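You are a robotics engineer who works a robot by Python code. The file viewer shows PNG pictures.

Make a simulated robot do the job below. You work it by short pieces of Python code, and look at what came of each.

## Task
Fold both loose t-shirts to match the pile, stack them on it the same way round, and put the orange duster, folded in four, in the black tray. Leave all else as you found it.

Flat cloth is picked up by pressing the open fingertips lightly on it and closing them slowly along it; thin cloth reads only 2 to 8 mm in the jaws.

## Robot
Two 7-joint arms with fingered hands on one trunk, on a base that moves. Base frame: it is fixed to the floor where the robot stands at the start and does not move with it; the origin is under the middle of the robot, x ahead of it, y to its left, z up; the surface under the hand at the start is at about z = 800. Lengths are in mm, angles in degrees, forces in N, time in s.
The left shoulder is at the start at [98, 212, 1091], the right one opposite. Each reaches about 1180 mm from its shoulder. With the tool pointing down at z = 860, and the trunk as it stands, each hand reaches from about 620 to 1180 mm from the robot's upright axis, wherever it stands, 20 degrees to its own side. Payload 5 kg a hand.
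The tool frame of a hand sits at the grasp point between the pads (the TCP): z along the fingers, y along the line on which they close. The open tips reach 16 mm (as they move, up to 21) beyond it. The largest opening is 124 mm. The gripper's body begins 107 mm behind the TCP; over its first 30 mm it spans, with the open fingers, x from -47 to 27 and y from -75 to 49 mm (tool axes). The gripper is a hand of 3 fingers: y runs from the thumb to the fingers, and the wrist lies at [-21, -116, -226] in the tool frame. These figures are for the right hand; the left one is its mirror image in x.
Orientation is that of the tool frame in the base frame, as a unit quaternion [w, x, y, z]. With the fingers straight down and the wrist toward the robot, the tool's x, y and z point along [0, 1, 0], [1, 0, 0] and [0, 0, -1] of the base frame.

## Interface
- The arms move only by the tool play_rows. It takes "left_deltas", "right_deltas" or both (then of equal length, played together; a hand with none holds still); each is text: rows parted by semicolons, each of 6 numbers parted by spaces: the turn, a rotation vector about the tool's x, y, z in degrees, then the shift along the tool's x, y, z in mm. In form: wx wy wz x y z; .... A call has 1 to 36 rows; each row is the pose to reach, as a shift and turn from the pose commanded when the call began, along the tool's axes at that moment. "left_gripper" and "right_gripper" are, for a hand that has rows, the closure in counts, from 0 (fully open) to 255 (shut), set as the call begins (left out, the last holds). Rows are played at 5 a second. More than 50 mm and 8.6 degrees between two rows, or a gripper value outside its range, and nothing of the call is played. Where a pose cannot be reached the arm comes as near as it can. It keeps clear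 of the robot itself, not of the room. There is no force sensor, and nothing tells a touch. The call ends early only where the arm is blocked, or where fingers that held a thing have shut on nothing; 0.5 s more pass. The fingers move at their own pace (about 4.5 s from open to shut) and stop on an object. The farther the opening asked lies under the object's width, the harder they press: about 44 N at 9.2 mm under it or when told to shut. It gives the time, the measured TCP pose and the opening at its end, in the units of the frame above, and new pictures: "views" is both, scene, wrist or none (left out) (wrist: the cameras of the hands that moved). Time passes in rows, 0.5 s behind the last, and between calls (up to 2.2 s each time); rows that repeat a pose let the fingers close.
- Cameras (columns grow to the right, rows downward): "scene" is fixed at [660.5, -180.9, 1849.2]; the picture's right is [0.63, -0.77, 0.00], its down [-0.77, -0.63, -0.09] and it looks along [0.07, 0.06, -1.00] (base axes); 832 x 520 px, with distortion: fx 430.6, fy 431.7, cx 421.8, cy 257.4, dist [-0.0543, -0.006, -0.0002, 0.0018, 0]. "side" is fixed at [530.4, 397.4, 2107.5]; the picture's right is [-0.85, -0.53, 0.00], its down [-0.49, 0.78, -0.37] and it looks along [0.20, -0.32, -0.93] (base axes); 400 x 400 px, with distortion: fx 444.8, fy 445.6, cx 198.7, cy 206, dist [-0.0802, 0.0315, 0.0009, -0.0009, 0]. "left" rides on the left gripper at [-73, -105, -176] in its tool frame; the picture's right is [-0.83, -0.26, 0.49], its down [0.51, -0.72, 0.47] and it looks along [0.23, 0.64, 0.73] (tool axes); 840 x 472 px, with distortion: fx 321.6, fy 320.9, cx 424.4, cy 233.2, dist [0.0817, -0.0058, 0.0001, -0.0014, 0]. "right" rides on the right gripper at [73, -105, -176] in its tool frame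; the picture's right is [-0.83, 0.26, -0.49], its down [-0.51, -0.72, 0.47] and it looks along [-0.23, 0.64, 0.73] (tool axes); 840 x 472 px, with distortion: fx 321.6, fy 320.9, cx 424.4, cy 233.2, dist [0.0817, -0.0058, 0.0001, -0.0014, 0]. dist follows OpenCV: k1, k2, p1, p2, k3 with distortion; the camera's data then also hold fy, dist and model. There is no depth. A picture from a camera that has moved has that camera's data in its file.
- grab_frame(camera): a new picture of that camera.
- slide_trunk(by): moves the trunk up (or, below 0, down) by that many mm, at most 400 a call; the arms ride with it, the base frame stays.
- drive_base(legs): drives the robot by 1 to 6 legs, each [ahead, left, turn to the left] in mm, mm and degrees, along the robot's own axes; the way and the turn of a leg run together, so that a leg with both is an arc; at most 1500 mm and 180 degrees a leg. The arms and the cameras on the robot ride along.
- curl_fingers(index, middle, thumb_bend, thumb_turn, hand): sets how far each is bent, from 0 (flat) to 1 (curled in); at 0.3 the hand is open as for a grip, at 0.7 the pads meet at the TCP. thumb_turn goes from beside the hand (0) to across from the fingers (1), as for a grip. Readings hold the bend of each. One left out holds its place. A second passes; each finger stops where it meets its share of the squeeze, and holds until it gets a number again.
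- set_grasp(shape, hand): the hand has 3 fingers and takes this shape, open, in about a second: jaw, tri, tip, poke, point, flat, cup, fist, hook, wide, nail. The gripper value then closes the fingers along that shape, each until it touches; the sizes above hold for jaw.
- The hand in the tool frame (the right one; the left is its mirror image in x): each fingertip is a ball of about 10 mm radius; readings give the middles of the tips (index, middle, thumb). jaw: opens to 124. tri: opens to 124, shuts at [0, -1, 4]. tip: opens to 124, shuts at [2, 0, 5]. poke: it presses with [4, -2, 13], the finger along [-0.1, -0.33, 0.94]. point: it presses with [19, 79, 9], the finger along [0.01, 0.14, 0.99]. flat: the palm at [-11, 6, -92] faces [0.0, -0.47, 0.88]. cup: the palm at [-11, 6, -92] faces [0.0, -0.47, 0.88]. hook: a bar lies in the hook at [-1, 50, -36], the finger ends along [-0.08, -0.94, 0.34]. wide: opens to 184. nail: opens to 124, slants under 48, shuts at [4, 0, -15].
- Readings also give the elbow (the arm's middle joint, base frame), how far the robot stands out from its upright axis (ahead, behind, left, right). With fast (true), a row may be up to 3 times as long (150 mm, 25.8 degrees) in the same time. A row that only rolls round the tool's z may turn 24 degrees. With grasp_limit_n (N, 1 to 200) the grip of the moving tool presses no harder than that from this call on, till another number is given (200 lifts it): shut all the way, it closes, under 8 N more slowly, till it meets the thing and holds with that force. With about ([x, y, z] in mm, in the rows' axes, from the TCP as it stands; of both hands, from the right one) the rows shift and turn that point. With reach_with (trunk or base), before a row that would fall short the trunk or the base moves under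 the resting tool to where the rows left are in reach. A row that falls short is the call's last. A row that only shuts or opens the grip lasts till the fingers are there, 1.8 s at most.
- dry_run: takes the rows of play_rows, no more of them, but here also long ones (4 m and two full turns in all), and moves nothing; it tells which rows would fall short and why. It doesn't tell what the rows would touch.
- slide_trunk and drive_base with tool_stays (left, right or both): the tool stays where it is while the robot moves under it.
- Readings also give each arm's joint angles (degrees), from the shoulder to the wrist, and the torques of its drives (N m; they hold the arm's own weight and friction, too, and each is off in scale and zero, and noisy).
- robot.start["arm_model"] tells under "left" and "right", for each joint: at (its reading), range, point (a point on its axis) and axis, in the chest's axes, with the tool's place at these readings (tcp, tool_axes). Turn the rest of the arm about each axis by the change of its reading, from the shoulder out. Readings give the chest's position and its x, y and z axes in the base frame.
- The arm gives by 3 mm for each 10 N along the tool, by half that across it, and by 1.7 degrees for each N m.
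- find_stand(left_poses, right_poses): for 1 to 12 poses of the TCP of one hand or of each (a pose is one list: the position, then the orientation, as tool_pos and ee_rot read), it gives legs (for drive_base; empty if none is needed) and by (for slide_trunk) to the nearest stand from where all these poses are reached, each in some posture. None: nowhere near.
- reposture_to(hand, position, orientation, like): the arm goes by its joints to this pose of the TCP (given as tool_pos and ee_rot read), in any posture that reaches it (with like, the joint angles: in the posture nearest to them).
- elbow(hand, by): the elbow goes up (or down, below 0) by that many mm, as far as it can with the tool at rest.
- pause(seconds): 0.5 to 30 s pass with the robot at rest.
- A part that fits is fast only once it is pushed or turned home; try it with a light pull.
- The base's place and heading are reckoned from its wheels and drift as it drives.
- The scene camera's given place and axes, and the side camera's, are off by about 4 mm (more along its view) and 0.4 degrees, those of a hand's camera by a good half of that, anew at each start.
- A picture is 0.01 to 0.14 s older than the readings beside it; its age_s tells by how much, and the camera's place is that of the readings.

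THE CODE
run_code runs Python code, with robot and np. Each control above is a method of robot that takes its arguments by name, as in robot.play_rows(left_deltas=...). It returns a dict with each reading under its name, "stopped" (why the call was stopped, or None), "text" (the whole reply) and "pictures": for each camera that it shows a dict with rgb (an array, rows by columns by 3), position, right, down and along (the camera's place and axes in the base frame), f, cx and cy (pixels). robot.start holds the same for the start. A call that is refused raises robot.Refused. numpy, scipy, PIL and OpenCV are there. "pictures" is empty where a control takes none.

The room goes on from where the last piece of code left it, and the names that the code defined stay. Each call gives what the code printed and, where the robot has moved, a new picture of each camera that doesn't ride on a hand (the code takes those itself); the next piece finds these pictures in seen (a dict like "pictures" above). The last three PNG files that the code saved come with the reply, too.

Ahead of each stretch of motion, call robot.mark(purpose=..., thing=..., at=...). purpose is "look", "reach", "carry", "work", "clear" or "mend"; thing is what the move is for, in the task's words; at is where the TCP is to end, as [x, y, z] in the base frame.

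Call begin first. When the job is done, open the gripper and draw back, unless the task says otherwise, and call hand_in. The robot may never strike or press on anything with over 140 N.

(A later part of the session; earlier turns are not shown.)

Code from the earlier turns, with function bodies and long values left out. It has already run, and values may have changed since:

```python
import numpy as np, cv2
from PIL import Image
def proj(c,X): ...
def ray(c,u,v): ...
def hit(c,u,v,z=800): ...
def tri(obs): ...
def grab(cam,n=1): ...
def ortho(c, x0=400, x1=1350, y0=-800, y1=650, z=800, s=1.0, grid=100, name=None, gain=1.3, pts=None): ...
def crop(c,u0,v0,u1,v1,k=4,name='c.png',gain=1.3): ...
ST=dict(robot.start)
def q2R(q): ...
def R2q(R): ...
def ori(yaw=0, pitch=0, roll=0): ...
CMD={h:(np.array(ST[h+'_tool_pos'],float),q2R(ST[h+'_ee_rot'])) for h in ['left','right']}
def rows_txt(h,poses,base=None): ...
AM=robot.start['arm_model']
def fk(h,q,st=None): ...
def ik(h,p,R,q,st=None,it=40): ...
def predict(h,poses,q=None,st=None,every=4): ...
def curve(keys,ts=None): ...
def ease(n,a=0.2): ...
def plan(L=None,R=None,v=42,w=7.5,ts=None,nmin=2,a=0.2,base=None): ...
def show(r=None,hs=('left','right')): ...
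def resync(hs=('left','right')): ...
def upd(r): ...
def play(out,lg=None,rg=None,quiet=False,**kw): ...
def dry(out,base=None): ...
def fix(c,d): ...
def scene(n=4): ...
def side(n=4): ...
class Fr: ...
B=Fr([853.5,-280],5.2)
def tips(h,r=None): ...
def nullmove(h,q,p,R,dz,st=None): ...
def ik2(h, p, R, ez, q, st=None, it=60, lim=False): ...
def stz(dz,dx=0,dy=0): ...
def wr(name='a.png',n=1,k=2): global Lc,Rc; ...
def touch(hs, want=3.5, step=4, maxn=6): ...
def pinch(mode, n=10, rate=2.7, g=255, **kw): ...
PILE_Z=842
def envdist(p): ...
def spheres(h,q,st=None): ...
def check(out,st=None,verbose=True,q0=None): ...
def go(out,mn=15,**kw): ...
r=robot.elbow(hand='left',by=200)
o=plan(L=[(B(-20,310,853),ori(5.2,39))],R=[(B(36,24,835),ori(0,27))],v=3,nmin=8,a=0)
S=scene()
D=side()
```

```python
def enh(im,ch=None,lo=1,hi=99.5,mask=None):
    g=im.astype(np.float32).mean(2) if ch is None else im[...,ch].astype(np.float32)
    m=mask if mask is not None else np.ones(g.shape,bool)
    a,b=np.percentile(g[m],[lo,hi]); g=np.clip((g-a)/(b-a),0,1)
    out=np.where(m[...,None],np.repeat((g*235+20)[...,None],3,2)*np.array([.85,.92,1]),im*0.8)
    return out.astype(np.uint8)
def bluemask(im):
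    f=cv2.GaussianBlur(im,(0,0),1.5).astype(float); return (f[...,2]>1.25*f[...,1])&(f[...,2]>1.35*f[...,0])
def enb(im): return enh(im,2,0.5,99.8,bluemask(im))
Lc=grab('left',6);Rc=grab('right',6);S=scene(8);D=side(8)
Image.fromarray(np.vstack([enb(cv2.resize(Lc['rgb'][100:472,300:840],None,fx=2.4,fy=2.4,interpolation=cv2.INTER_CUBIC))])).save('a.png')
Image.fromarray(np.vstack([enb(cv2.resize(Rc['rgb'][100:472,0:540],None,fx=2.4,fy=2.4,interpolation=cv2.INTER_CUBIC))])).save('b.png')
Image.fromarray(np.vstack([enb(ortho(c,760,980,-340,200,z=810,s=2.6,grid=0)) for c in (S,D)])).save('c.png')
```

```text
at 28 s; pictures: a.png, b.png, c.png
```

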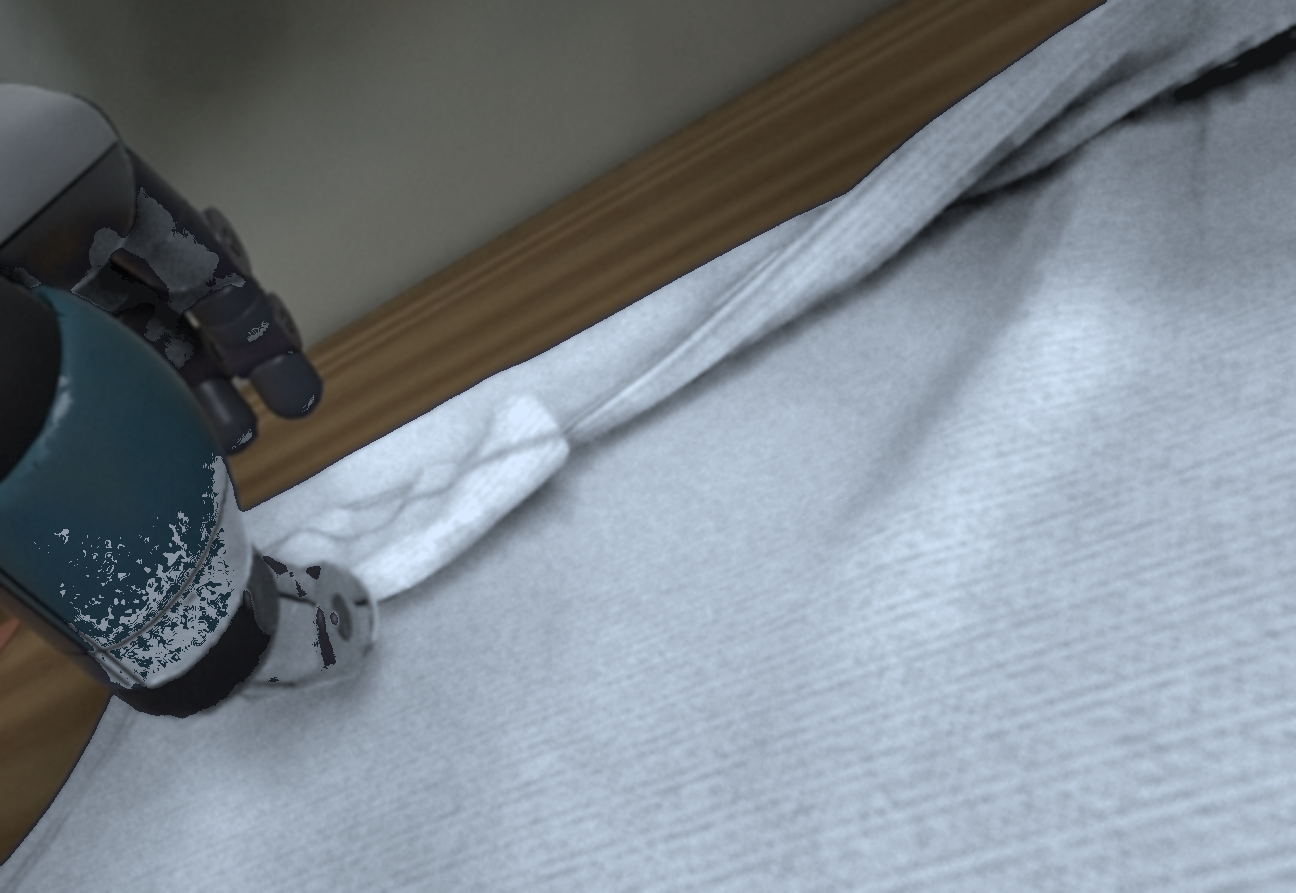

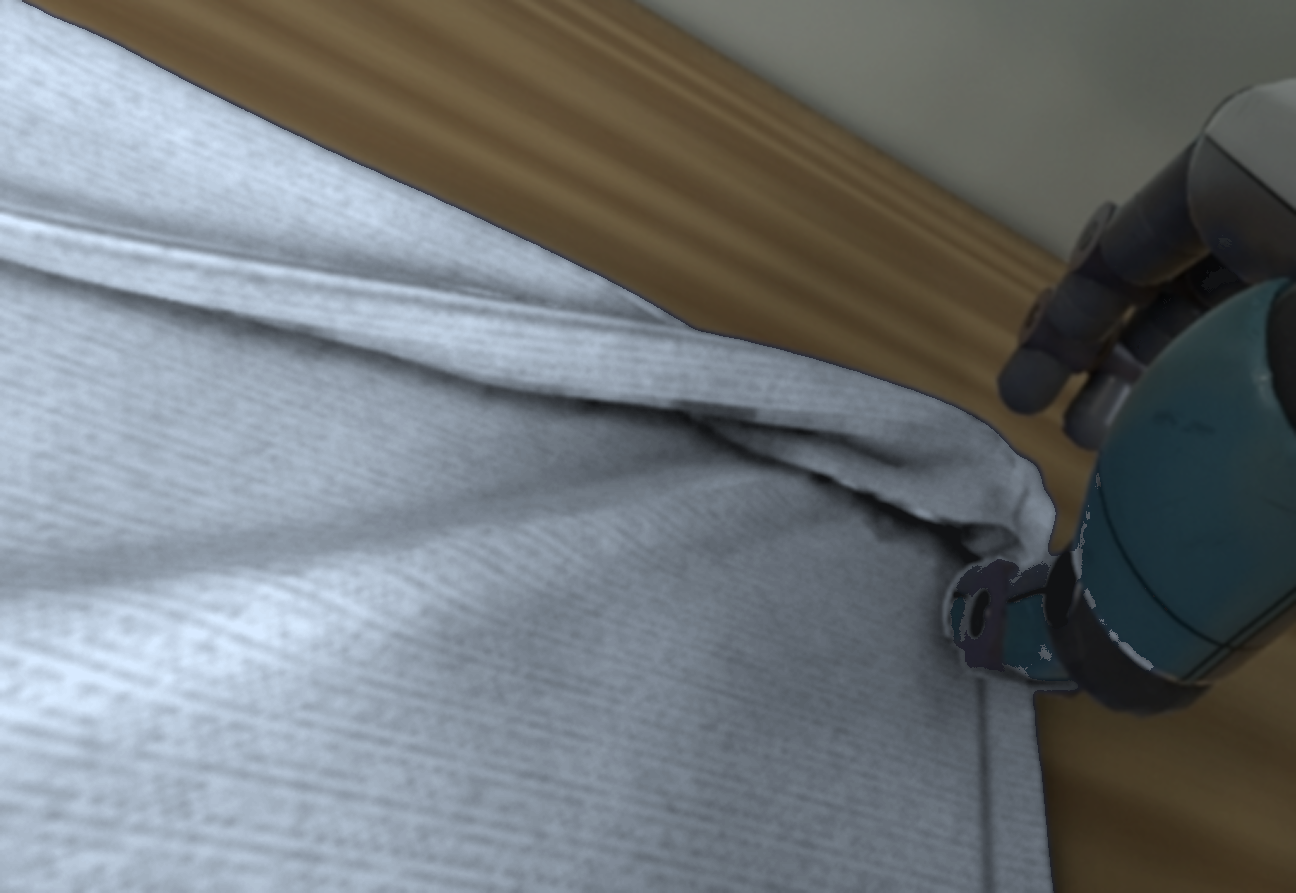

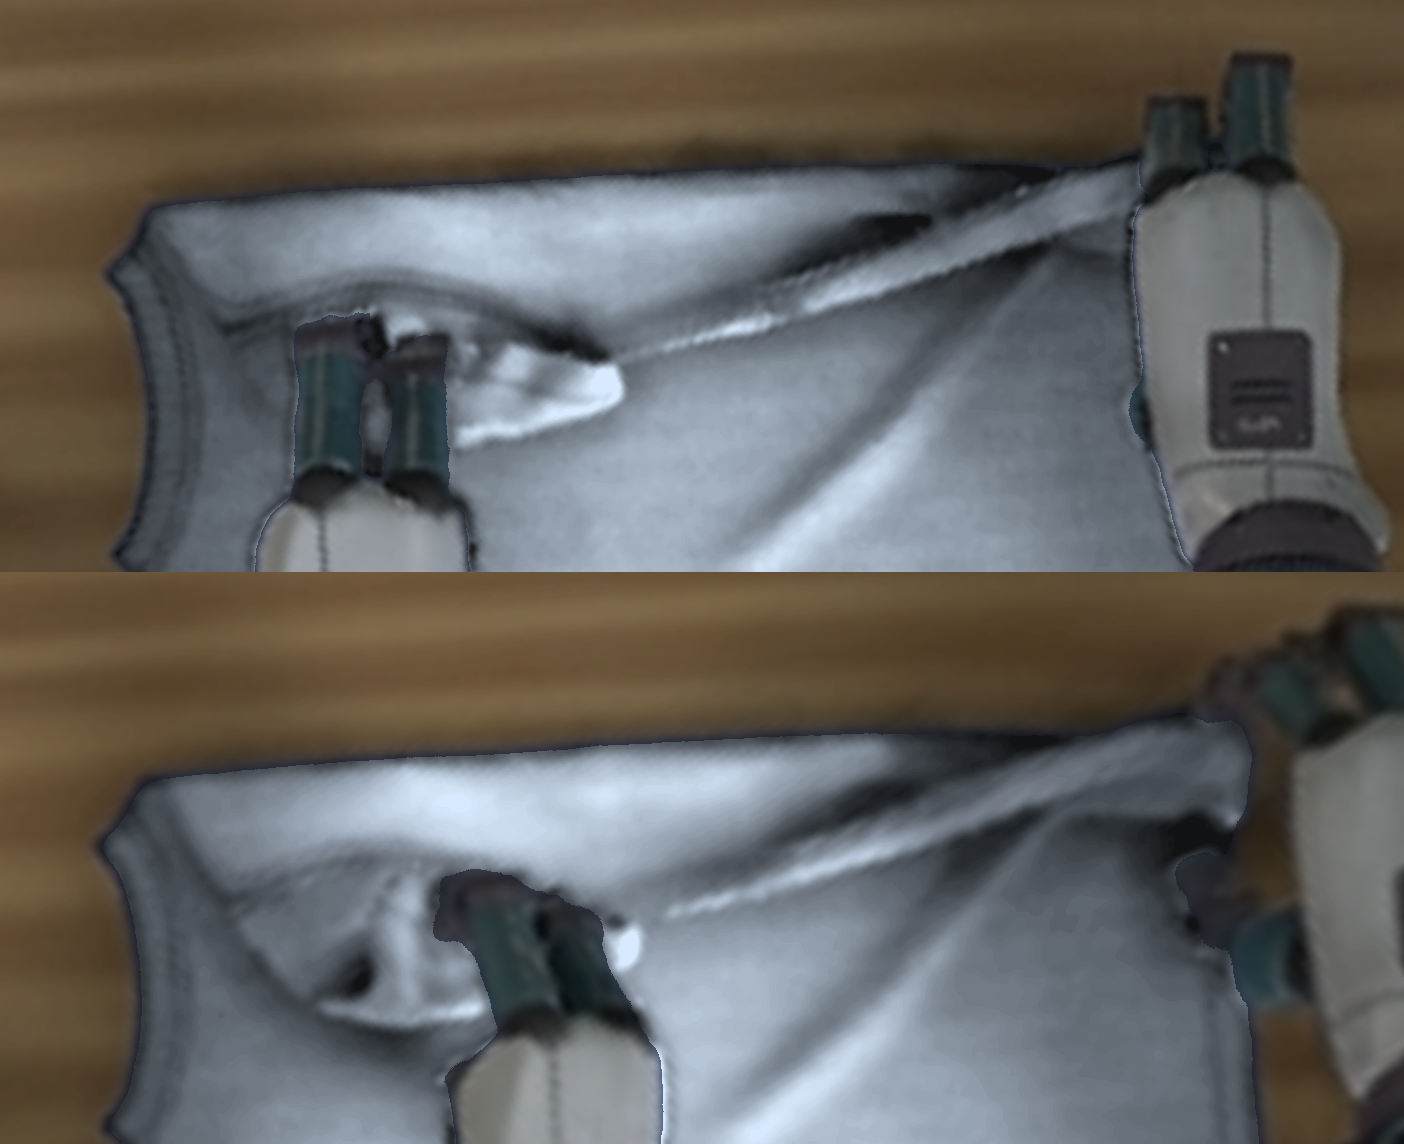

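```python
def G(gap): return int(round(np.clip(255-(gap)*(255-163)/45.5 if gap<45.5 else 163*(124-gap)/(124-45.5),0,255)))
robot.mark(purpose='mend',thing='blue t-shirt: smooth the turned-back edge',at=[862,44,824])
o=plan(L=[([835,36,868],ori(5.2,15)),([862,44,845],ori(5.2,-2)),([862,44,826],ori(5.2,-2))],
       R=[([900,-250,856],ori(3,12)),([918,-247,845],ori(5.2,1)),([918,-247,818],ori(5.2,1))],v=14,w=6,ts=[0,.45,.8,1])
go(o,lg=G(8),rg=G(2))
wr()
```

```text
clear: [('right elbow-toolbox', (43, 0)), ('right fore-toolbox', (44, 0)), ('right jlim5', (50, 0)), ('right fore-shelf', (62, 0)), ('right elbow-shelf', (67, 0))]
  end left [129.  20. -99.  84.  60. -72.  76.] elb [ 525.  432. 1109.]
  end right [ 118.   50.  -84.   79. -113.   55. -150.] elb [ 397. -463. 1049.]
t 30.9 rows 13
left pos [862.5  44.5 825.9] err [ 0.5  0.5 -0.1] rerr [ 0.2 -0.5  0.1] gap 7.0 elb [ 524.  433. 1107.]
   tips [[-8.9, 12.9, 5.0], [15.2, 13.4, 5.3], [0.1, -15.1, 4.6]] z [820.5 820.  821.9] q [129.  20. -98.  84.  60. -72.  76.] tq [45.75, 3.74, 18.06, 2.27, -1.35, 0.3, 0.17]
right pos [ 918.1 -247.   818. ] err [ 0.1  0.  -0. ] rerr [0.3 0.2 0.1] gap 0.0 elb [ 398. -462. 1050.]
   tips [[8.8, 4.2, 4.7], [-10.5, 2.6, 2.8], [0.4, -6.1, 2.3]] z [813.4 815.2 815.6] q [ 118.   50.  -84.   79. -112.   55. -151.] tq [44.2, 0.72, 15.82, -0.79, -0.22, -1.57, 0.16]
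at 31 s; pictures: scene, side, a.png
```

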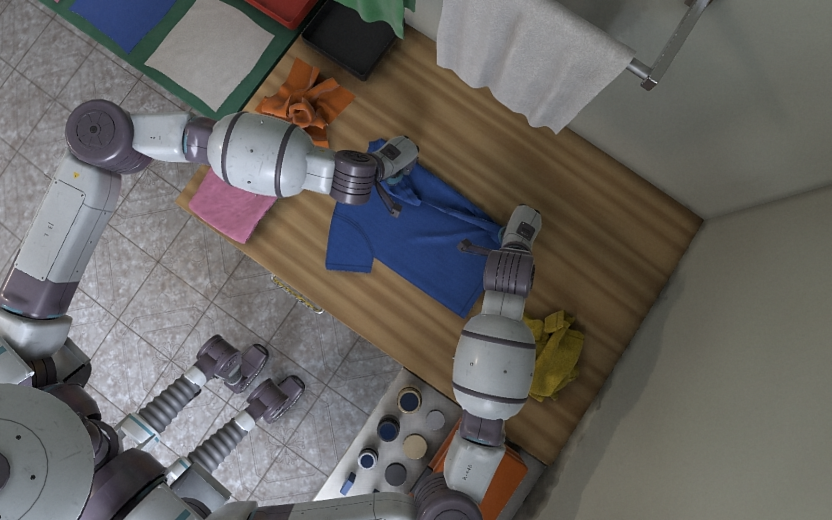

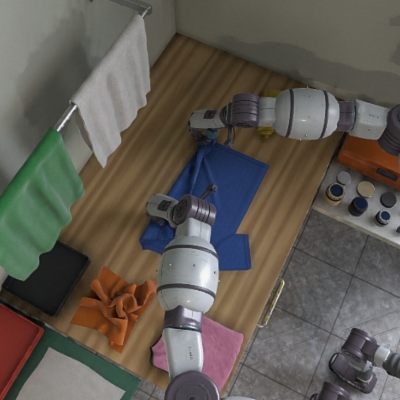

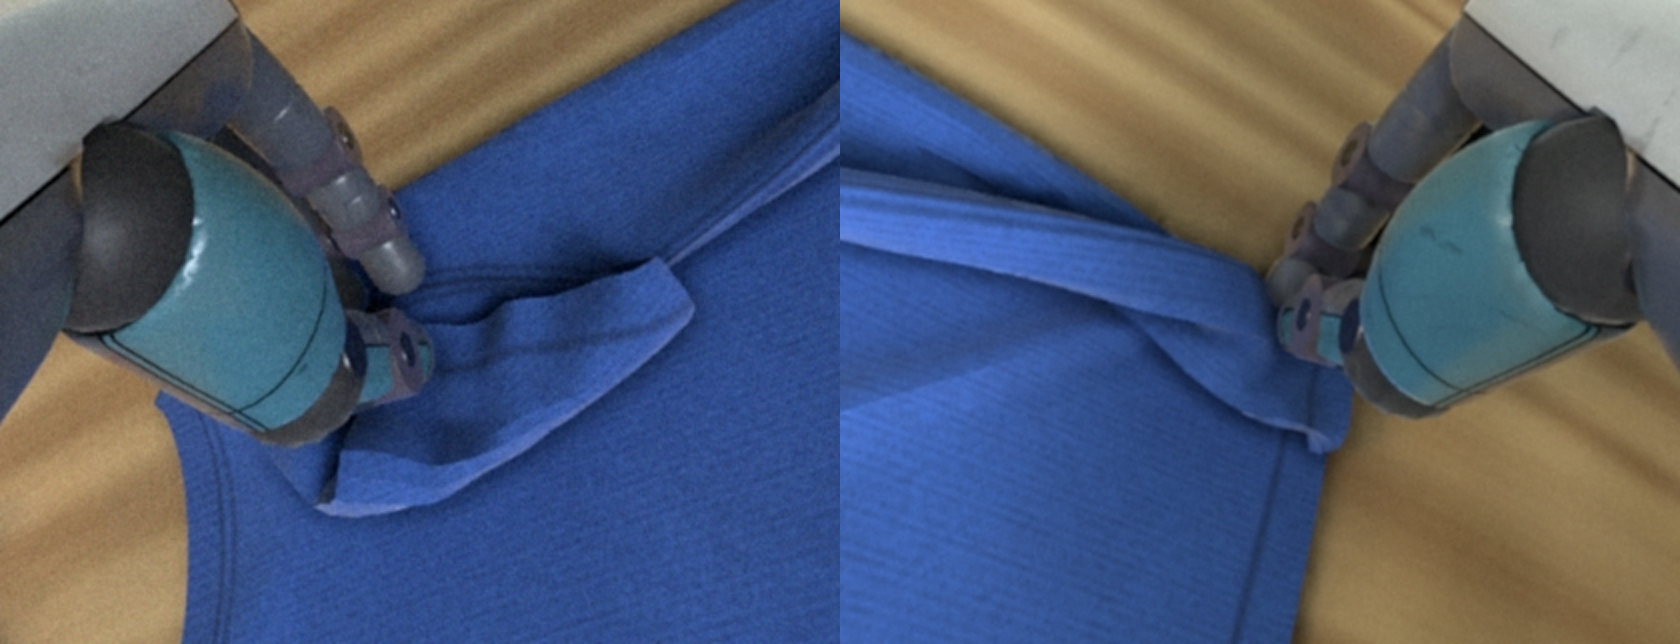

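```python
touch(['left'],want=2.5,step=4)
p,R=CMD['left']; pr,Rr=CMD['right']; u=np.r_[B.u,0]
n=9
o={'left':[(p-u*min(22,2.7*(i+1)),R) for i in range(n)],'right':[(pr-u*4.5*(i+1)-[0,0,min(2,i+1)],Rr) for i in range(n)]}
go(o,lg=G(51))
wr()
S=scene();D=side()
Image.fromarray(np.vstack([enb(ortho(c,660,980,-340,200,z=805,s=2,grid=0)) for c in (S,D)])).save('c.png')
```

```text
{'left': (821.9, np.float64(-0.1))}
{'left': (820.4, np.float64(2.4))}
clear: [('right elbow-toolbox', (76, 1)), ('right palm-table', (84, 8)), ('left palm-table', (86, 0)), ('right jlim7', (88, 0)), ('right fore-toolbox', (90, 8))]
  end left [ 129.   21. -100.   88.   59.  -73.   79.] elb [ 522.  440. 1109.]
  end right [ 118.   54.  -84.   87. -114.   56. -147.] elb [ 368. -489. 1049.]
t 34.5 rows 9
left pos [839.9  42.  819. ] err [-0.2 -0.   1. ] rerr [ 0.1 -0.4  0.1] gap 18.2 elb [ 522.  441. 1106.]
   tips [[-8.2, 18.4, 3.3], [15.0, 20.4, 3.8], [-1.6, -12.0, 2.7]] z [815.1 814.3 816.8] q [129.  21. -99.  88.  59. -73.  79.] tq [43.66, 3.26, 17.46, 2.48, -1.04, 0.13, 0.17]
right pos [ 877.  -251.4  816.5] err [-0.7 -0.7  0.5] rerr [0.3 0.2 0.1] gap 0.0 elb [ 368. -489. 1048.]
   tips [[8.8, 4.2, 4.7], [-10.6, 3.2, 3.9], [0.4, -6.1, 2.3]] z [811.9 812.6 814.1] q [ 118.   54.  -84.   87. -114.   56. -147.] tq [41.1, 0.93, 16.41, -1.4, -0.16, -1.41, 0.04]
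at 35 s; pictures: scene, side, a.png, c.png
```

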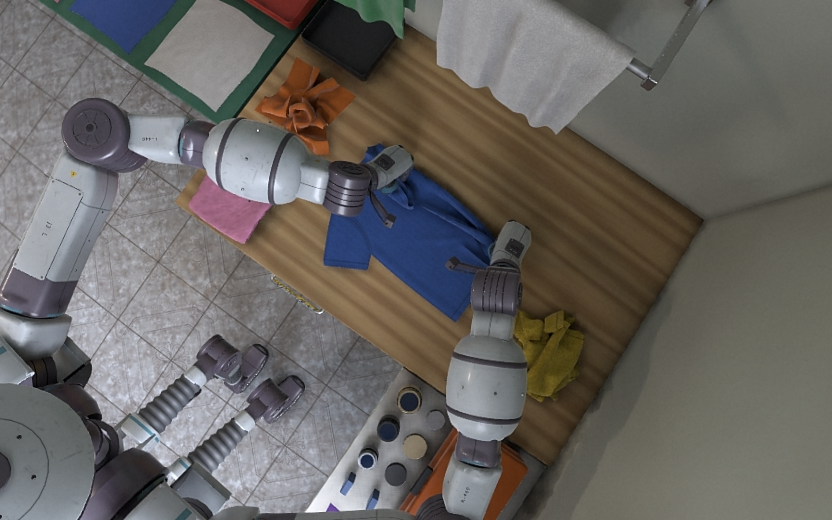

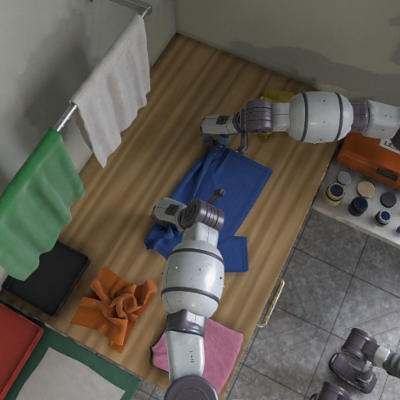

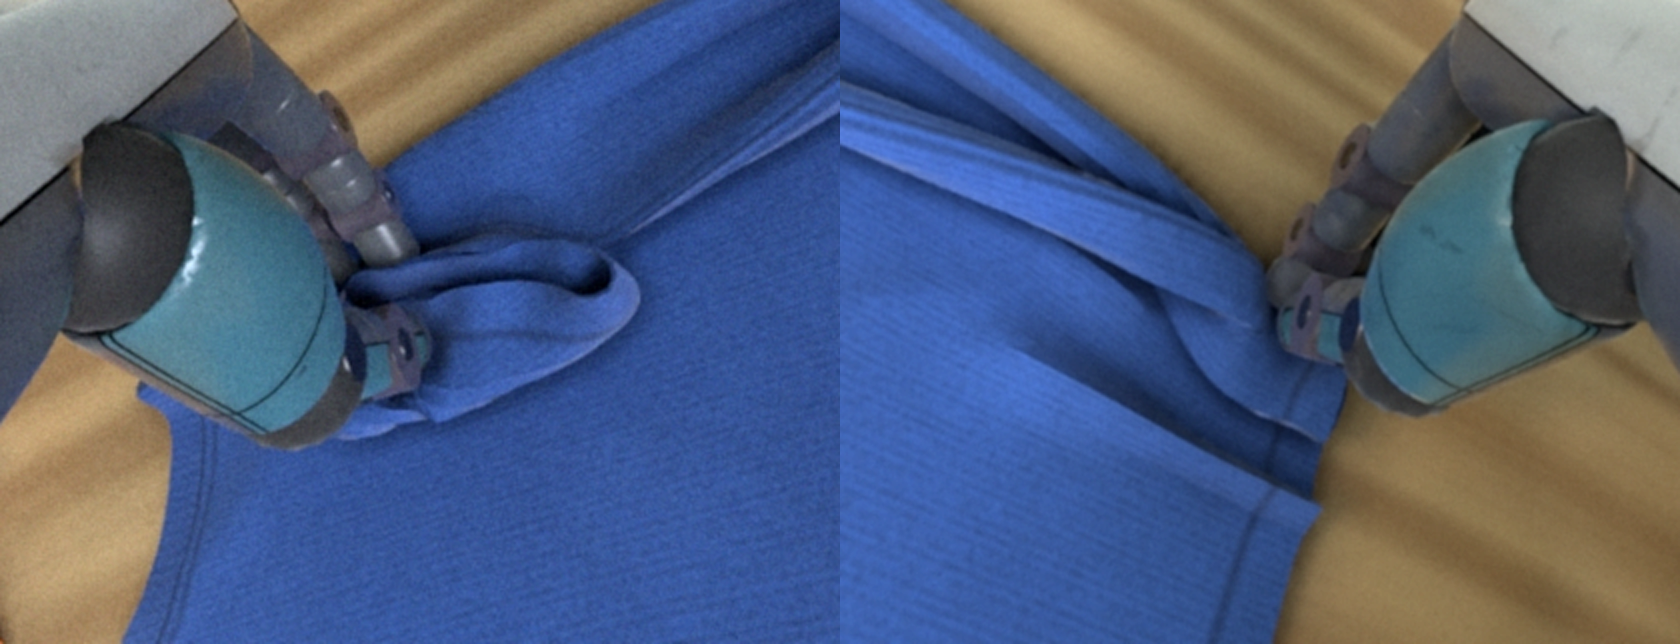

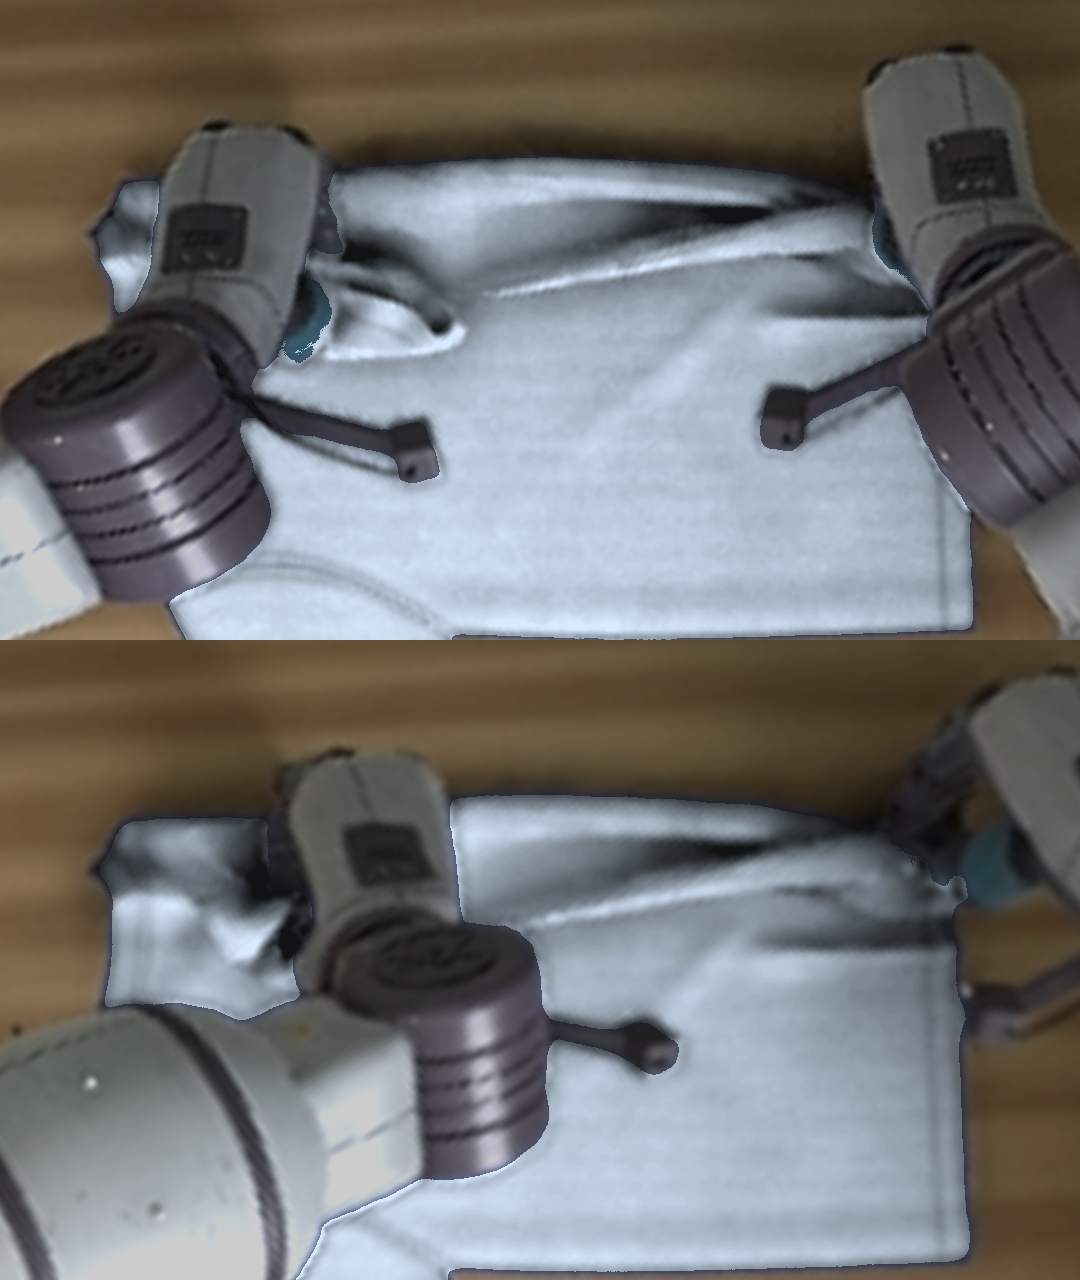

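```python
p,R=CMD['left']; pr,Rr=CMD['right']
robot.mark(purpose='mend',thing='blue t-shirt: pull the wrinkle out',at=list(pr+u*55))
o=plan(L=[(p+u*24-[0,0,1],R)],R=[(pr+u*55-[0,0,1],Rr)],v=8)
go(o,lg=G(18))
wr()
S=scene();D=side()
Image.fromarray(np.hstack([enb(ortho(c,540,980,-340,200,z=805,s=1.8,grid=50)) for c in (S,D)])).save('c.png')
```

```text
clear: [('right elbow-toolbox', (74, 6)), ('right jlim7', (80, 8)), ('right palm-table', (83, 8)), ('left palm-table', (85, 8)), ('right fore-toolbox', (90, 0))]
  end left [129.  20. -99.  83.  59. -71.  76.] elb [ 525.  430. 1104.]
  end right [ 118.   48.  -84.   76. -112.   55. -152.] elb [ 408. -452. 1046.]
t 36.9 rows 9
left pos [863.6  44.3 819.1] err [-0.4  0.1  2.1] rerr [ 0.1 -0.4  0. ] gap 18.2 elb [ 525.  431. 1105.]
   tips [[-9.0, 18.7, 5.2], [15.5, 18.3, 5.0], [-0.1, -19.6, 4.4]] z [813.3 813.3 815.4] q [129.  20. -99.  83.  59. -71.  76.] tq [42.49, 4.34, 15.81, 1.37, -1.24, 0.17, 0.2]
right pos [ 932.1 -245.9  814.6] err [-0.3 -0.2 -0.4] rerr [0.3 0.2 0.1] gap 0.0 elb [ 408. -451. 1045.]
   tips [[8.8, 4.2, 4.7], [-11.7, 2.9, 2.9], [-1.0, -4.8, 2.0]] z [810.  811.7 812.5] q [ 118.   48.  -83.   76. -112.   55. -152.] tq [45.47, 1.47, 15.45, -0.55, -0.13, -1.66, 0.14]
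at 37 s; pictures: scene, side, a.png, c.png
```

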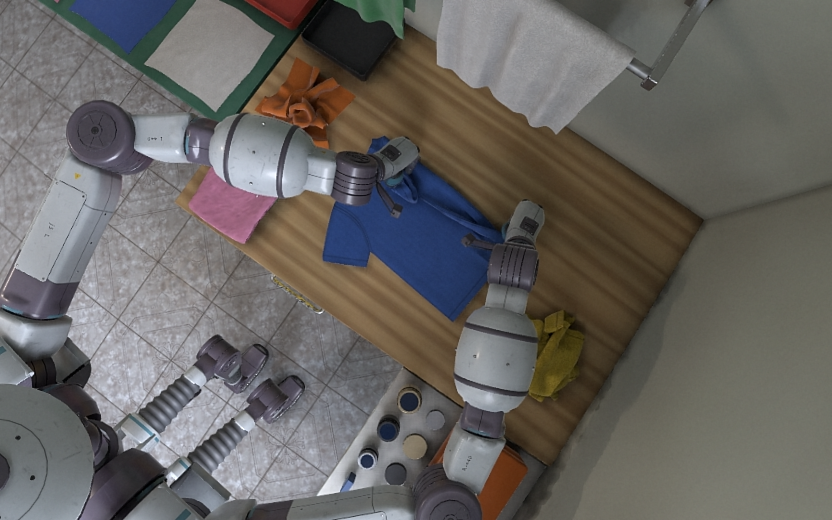

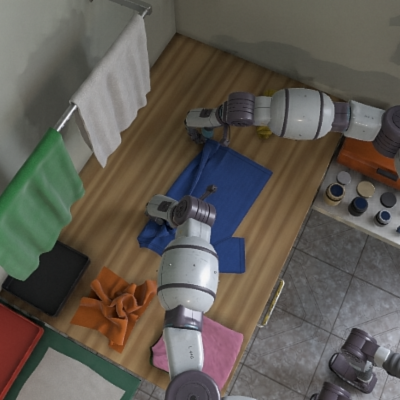

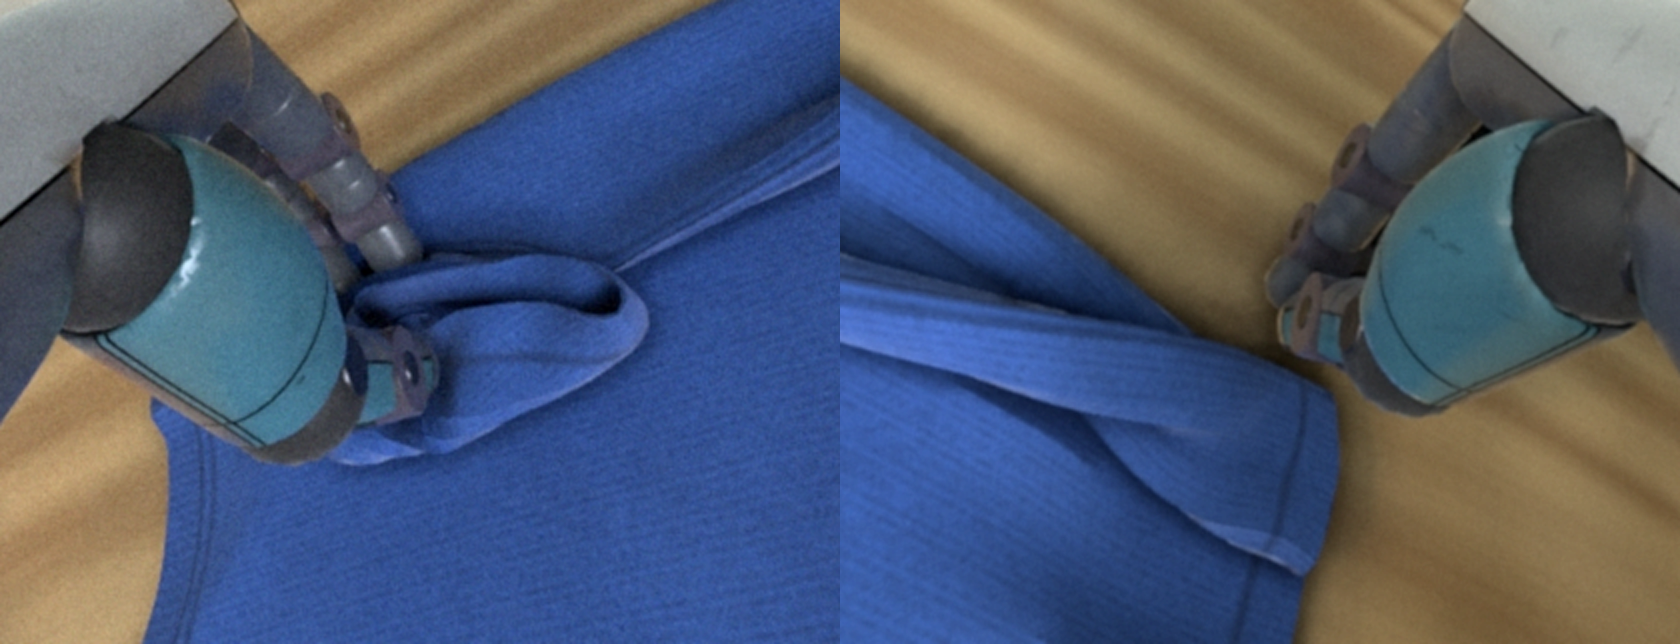

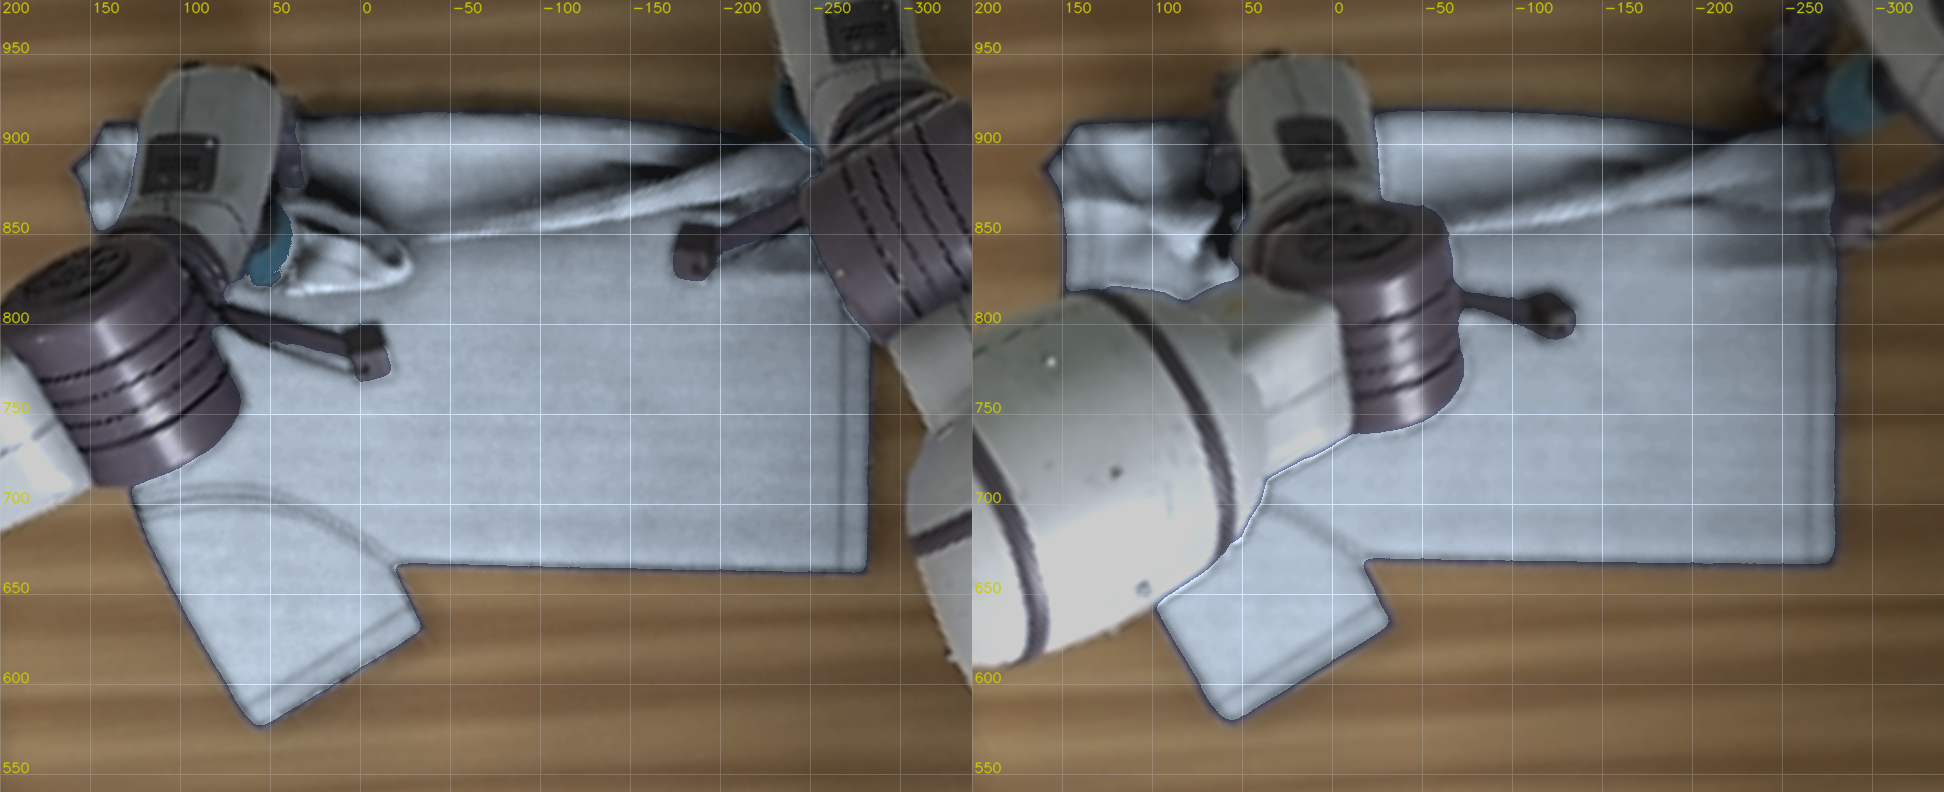

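```python
def opx(c,x,y,z=805): return proj(c,[x,y,z])
def wpx(h,X,Y): return ((X/2+230,Y/2+150) if h=='left' else ((X-840)/2+190,Y/2+150))
Lc=grab('left',4);Rc=grab('right',4)
print('hem tab corner',tri([(Rc,*wpx('right',1335,393)),(D,*opx(D,910,-277))]))
print('hem crest',tri([(Rc,*wpx('right',1305,575)),(D,*opx(D,867,-278))]))
print('sleeve low end',tri([(Lc,*wpx('left',645,315)),(S,*opx(S,833,-28))]))
print('sleeve low inner',tri([(Lc,*wpx('left',612,300)),(S,*opx(S,838,-18))]))
for z in (800,810,820,830): print(z,hit(Rc,*wpx('right',1335,393),z),hit(Rc,*wpx('right',1305,575),z),hit(Rc,*wpx('right',1190,338),z))
Image.fromarray(np.hstack([enb(cv2.resize(c['rgb'],None,fx=1.2,fy=1.2,interpolation=cv2.INTER_CUBIC)) for c in (Lc,Rc)])).save('a.png')
crop(D,195,120,275,200,10,'b.png',2.2)
```

```text
hem tab corner (array([ 900.49672746, -259.05217478,  833.26407137]), [np.float64(3.010274314743452), np.float64(3.010274314743314)])
hem crest (array([ 829.86347344, -205.7727004 ,  945.21391895]), [np.float64(0.4906852090016722), np.float64(0.49068520900150914)])
sleeve low end (array([833.16372628, -27.77841031, 805.47032778]), [np.float64(0.27290130642763816), np.float64(0.2729013064276633)])
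sleeve low inner (array([834.49326929, -21.72955952, 823.81425672]), [np.float64(0.8029924304365919), np.float64(0.8029924304366501)])
800 [ 916.19420655 -271.17193468  800.        ] [ 865.66583883 -279.52903045  800.        ] [ 905.62568817 -218.68043462  800.        ]
810 [ 911.04985061 -266.56004963  810.        ] [ 863.17947172 -274.47752964  810.        ] [ 901.03727743 -216.82980681  810.        ]
820 [ 905.90549466 -261.94816459  820.        ] [ 860.6931046  -269.42602883  820.        ] [ 896.44886669 -214.97917901  820.        ]
830 [ 900.76113871 -257.33627955  830.        ] [ 858.20673749 -264.37452801  830.        ] [ 891.86045595 -213.1285512   830.        ]
at 37 s; pictures: b.png
```

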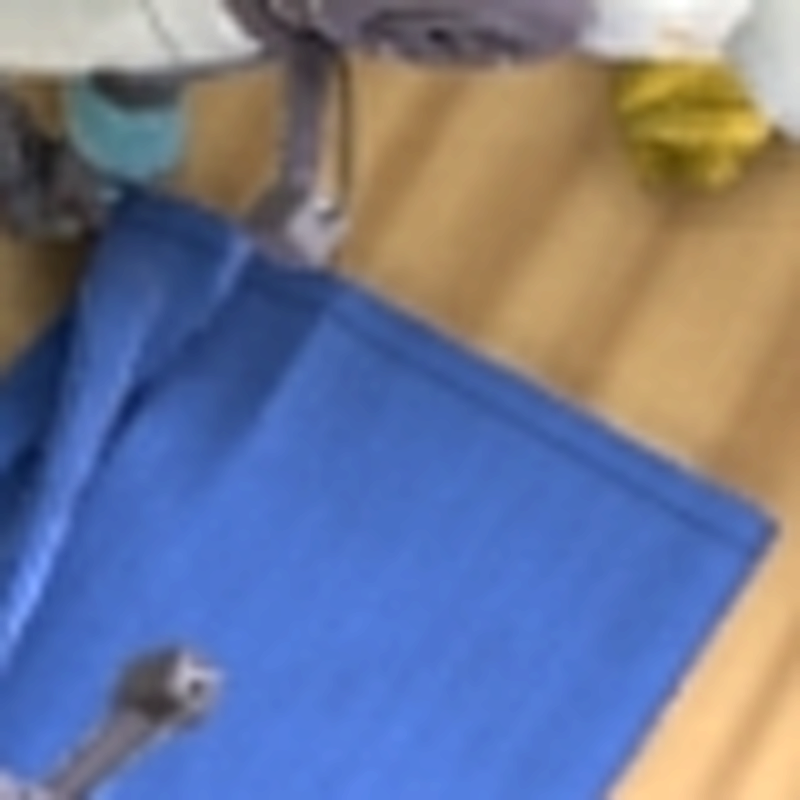

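```python
import time; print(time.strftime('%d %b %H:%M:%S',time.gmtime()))
robot.mark(purpose='mend',thing='blue t-shirt: lay the sleeve end flat',at=[780,22,834])
o=plan(L=[([863,40,828],ori(3,0)),([860,27,828],ori(0,0))],R=[([930,-240,835],ori(3,0)),([915,-200,850],ori(0,0))],v=14,ts=[0,.4,1])
go(o,quiet=True)
o=plan(L=[([858,27,828],ori(0,0))],R=[([884,-125,845],ori(0,0))],v=25,nmin=5)
go(o,lg=255,quiet=True)
o=plan(L=[([848,27,848],ori(0,5)),([820,26,856],ori(0,10))],v=12)
go(o)
wr()
S=scene();D=side()
Image.fromarray(np.hstack([enb(ortho(c,540,980,-340,200,z=805,s=1.8,grid=50)) for c in (S,D)])).save('c.png')
```

```text
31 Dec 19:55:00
clear: [('Lcam-Rcam', (50, 7)), ('right elbow-toolbox', (75, 0)), ('right jlim7', (81, 0)), ('right palm-table', (87, 0)), ('left palm-table', (88, 0))]
  end left [129.  20. -99.  85.  58. -69.  74.] elb [ 525.  429. 1110.]
  end right [ 121.   47.  -84.   82. -117.   62. -140.] elb [ 416. -444. 1062.]
clear: [('Lcam-Rcam', (-19, 4)), ('Lwrist-Rcam', (25, 4)), ('Lpalm-Rcam', (28, 4)), ('Lcam-Rwrist', (34, 4)), ('Lcam-Rpalm', (45, 4))]
  end left [129.  20. -98.  85.  58. -69.  74.] elb [ 525.  431. 1107.]
  end right [ 121.   44.  -86.   89. -121.   66. -130.] elb [ 428. -431. 1063.]
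Traceback (most recent call last):
  File "code26", line 7, in <module>
    go(o,lg=255,quiet=True)
    ~~^^^^^^^^^^^^^^^^^^^^^
  File "code19", line 40, in go
    if m<mn: raise RuntimeError('not played: clearance %d'%m)
             ^^^^^^^^^^^^^^^^^^^^^^^^^^^^^^^^^^^^^^^^^^^^^^^^
RuntimeError: not played: clearance -19
at 39 s; pictures: scene, side
```

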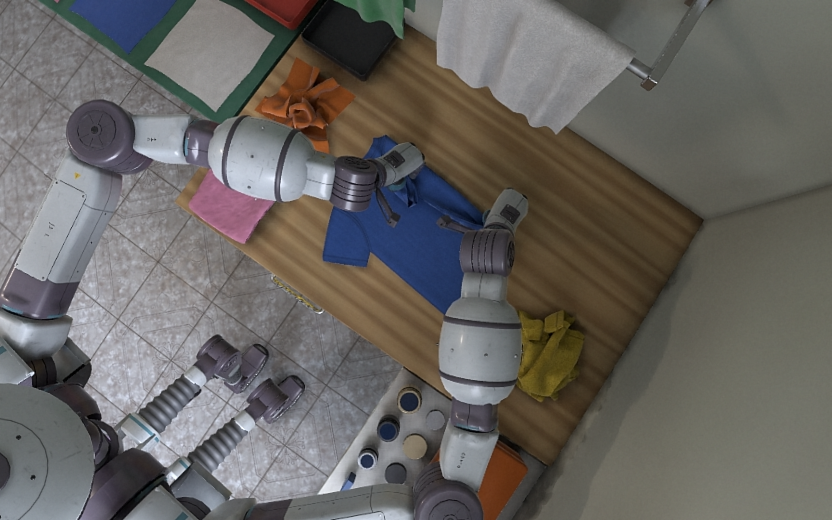

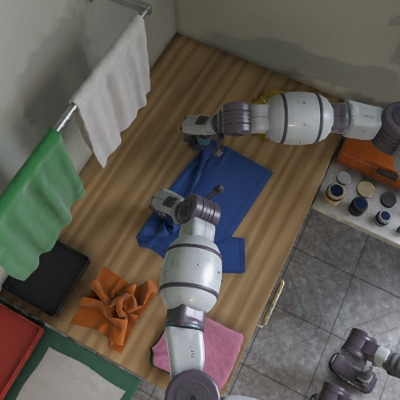

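```python
o={'left':[(np.array([858.,27,828]),ori(0,0))]*5}
go(o,lg=255,quiet=True)
o=plan(L=[([848,27,848],ori(-3,5)),([820,26,856],ori(-8,10))],v=12)
go(o)
wr()
S=scene();D=side()
Image.fromarray(np.hstack([enb(ortho(c,540,980,-340,200,z=805,s=1.8,grid=50)) for c in (S,D)])).save('c.png')
```

```text
clear: [('Lcam-Rcam', (52, 4)), ('left palm-table', (96, 0)), ('Lpalm-Rcam', (103, 4)), ('Lwrist-Rcam', (104, 4)), ('Lcam-Rwrist', (108, 0))]
  end left [129.  20. -98.  85.  58. -69.  74.] elb [ 525.  431. 1107.]
clear: [('Lcam-Rcam', (57, 0)), ('left palm-table', (102, 0)), ('Lpalm-Rcam', (103, 3)), ('Lwrist-Rcam', (109, 0)), ('Lcam-Rwrist', (112, 0))]
  end left [ 131.   25. -100.   99.   47.  -66.   79.] elb [ 509.  476. 1123.]
t 43.0 rows 6
left pos [820.4  26.5 856.5] err [0.4 0.5 0.5] rerr [ 0.1 -0.4  0.2] gap 0.0 elb [ 509.  477. 1123.]
   tips [[-9.9, 8.1, 5.8], [17.0, 1.2, 4.4], [-1.3, -8.2, 4.6]] z [852.2 852.3 850.6] q [ 131.   26. -100.   99.   47.  -66.   79.] tq [42.44, 3.61, 19.49, 1.49, -1.56, 0.34, 0.09]
at 43 s; pictures: scene, side, a.png, c.png
```

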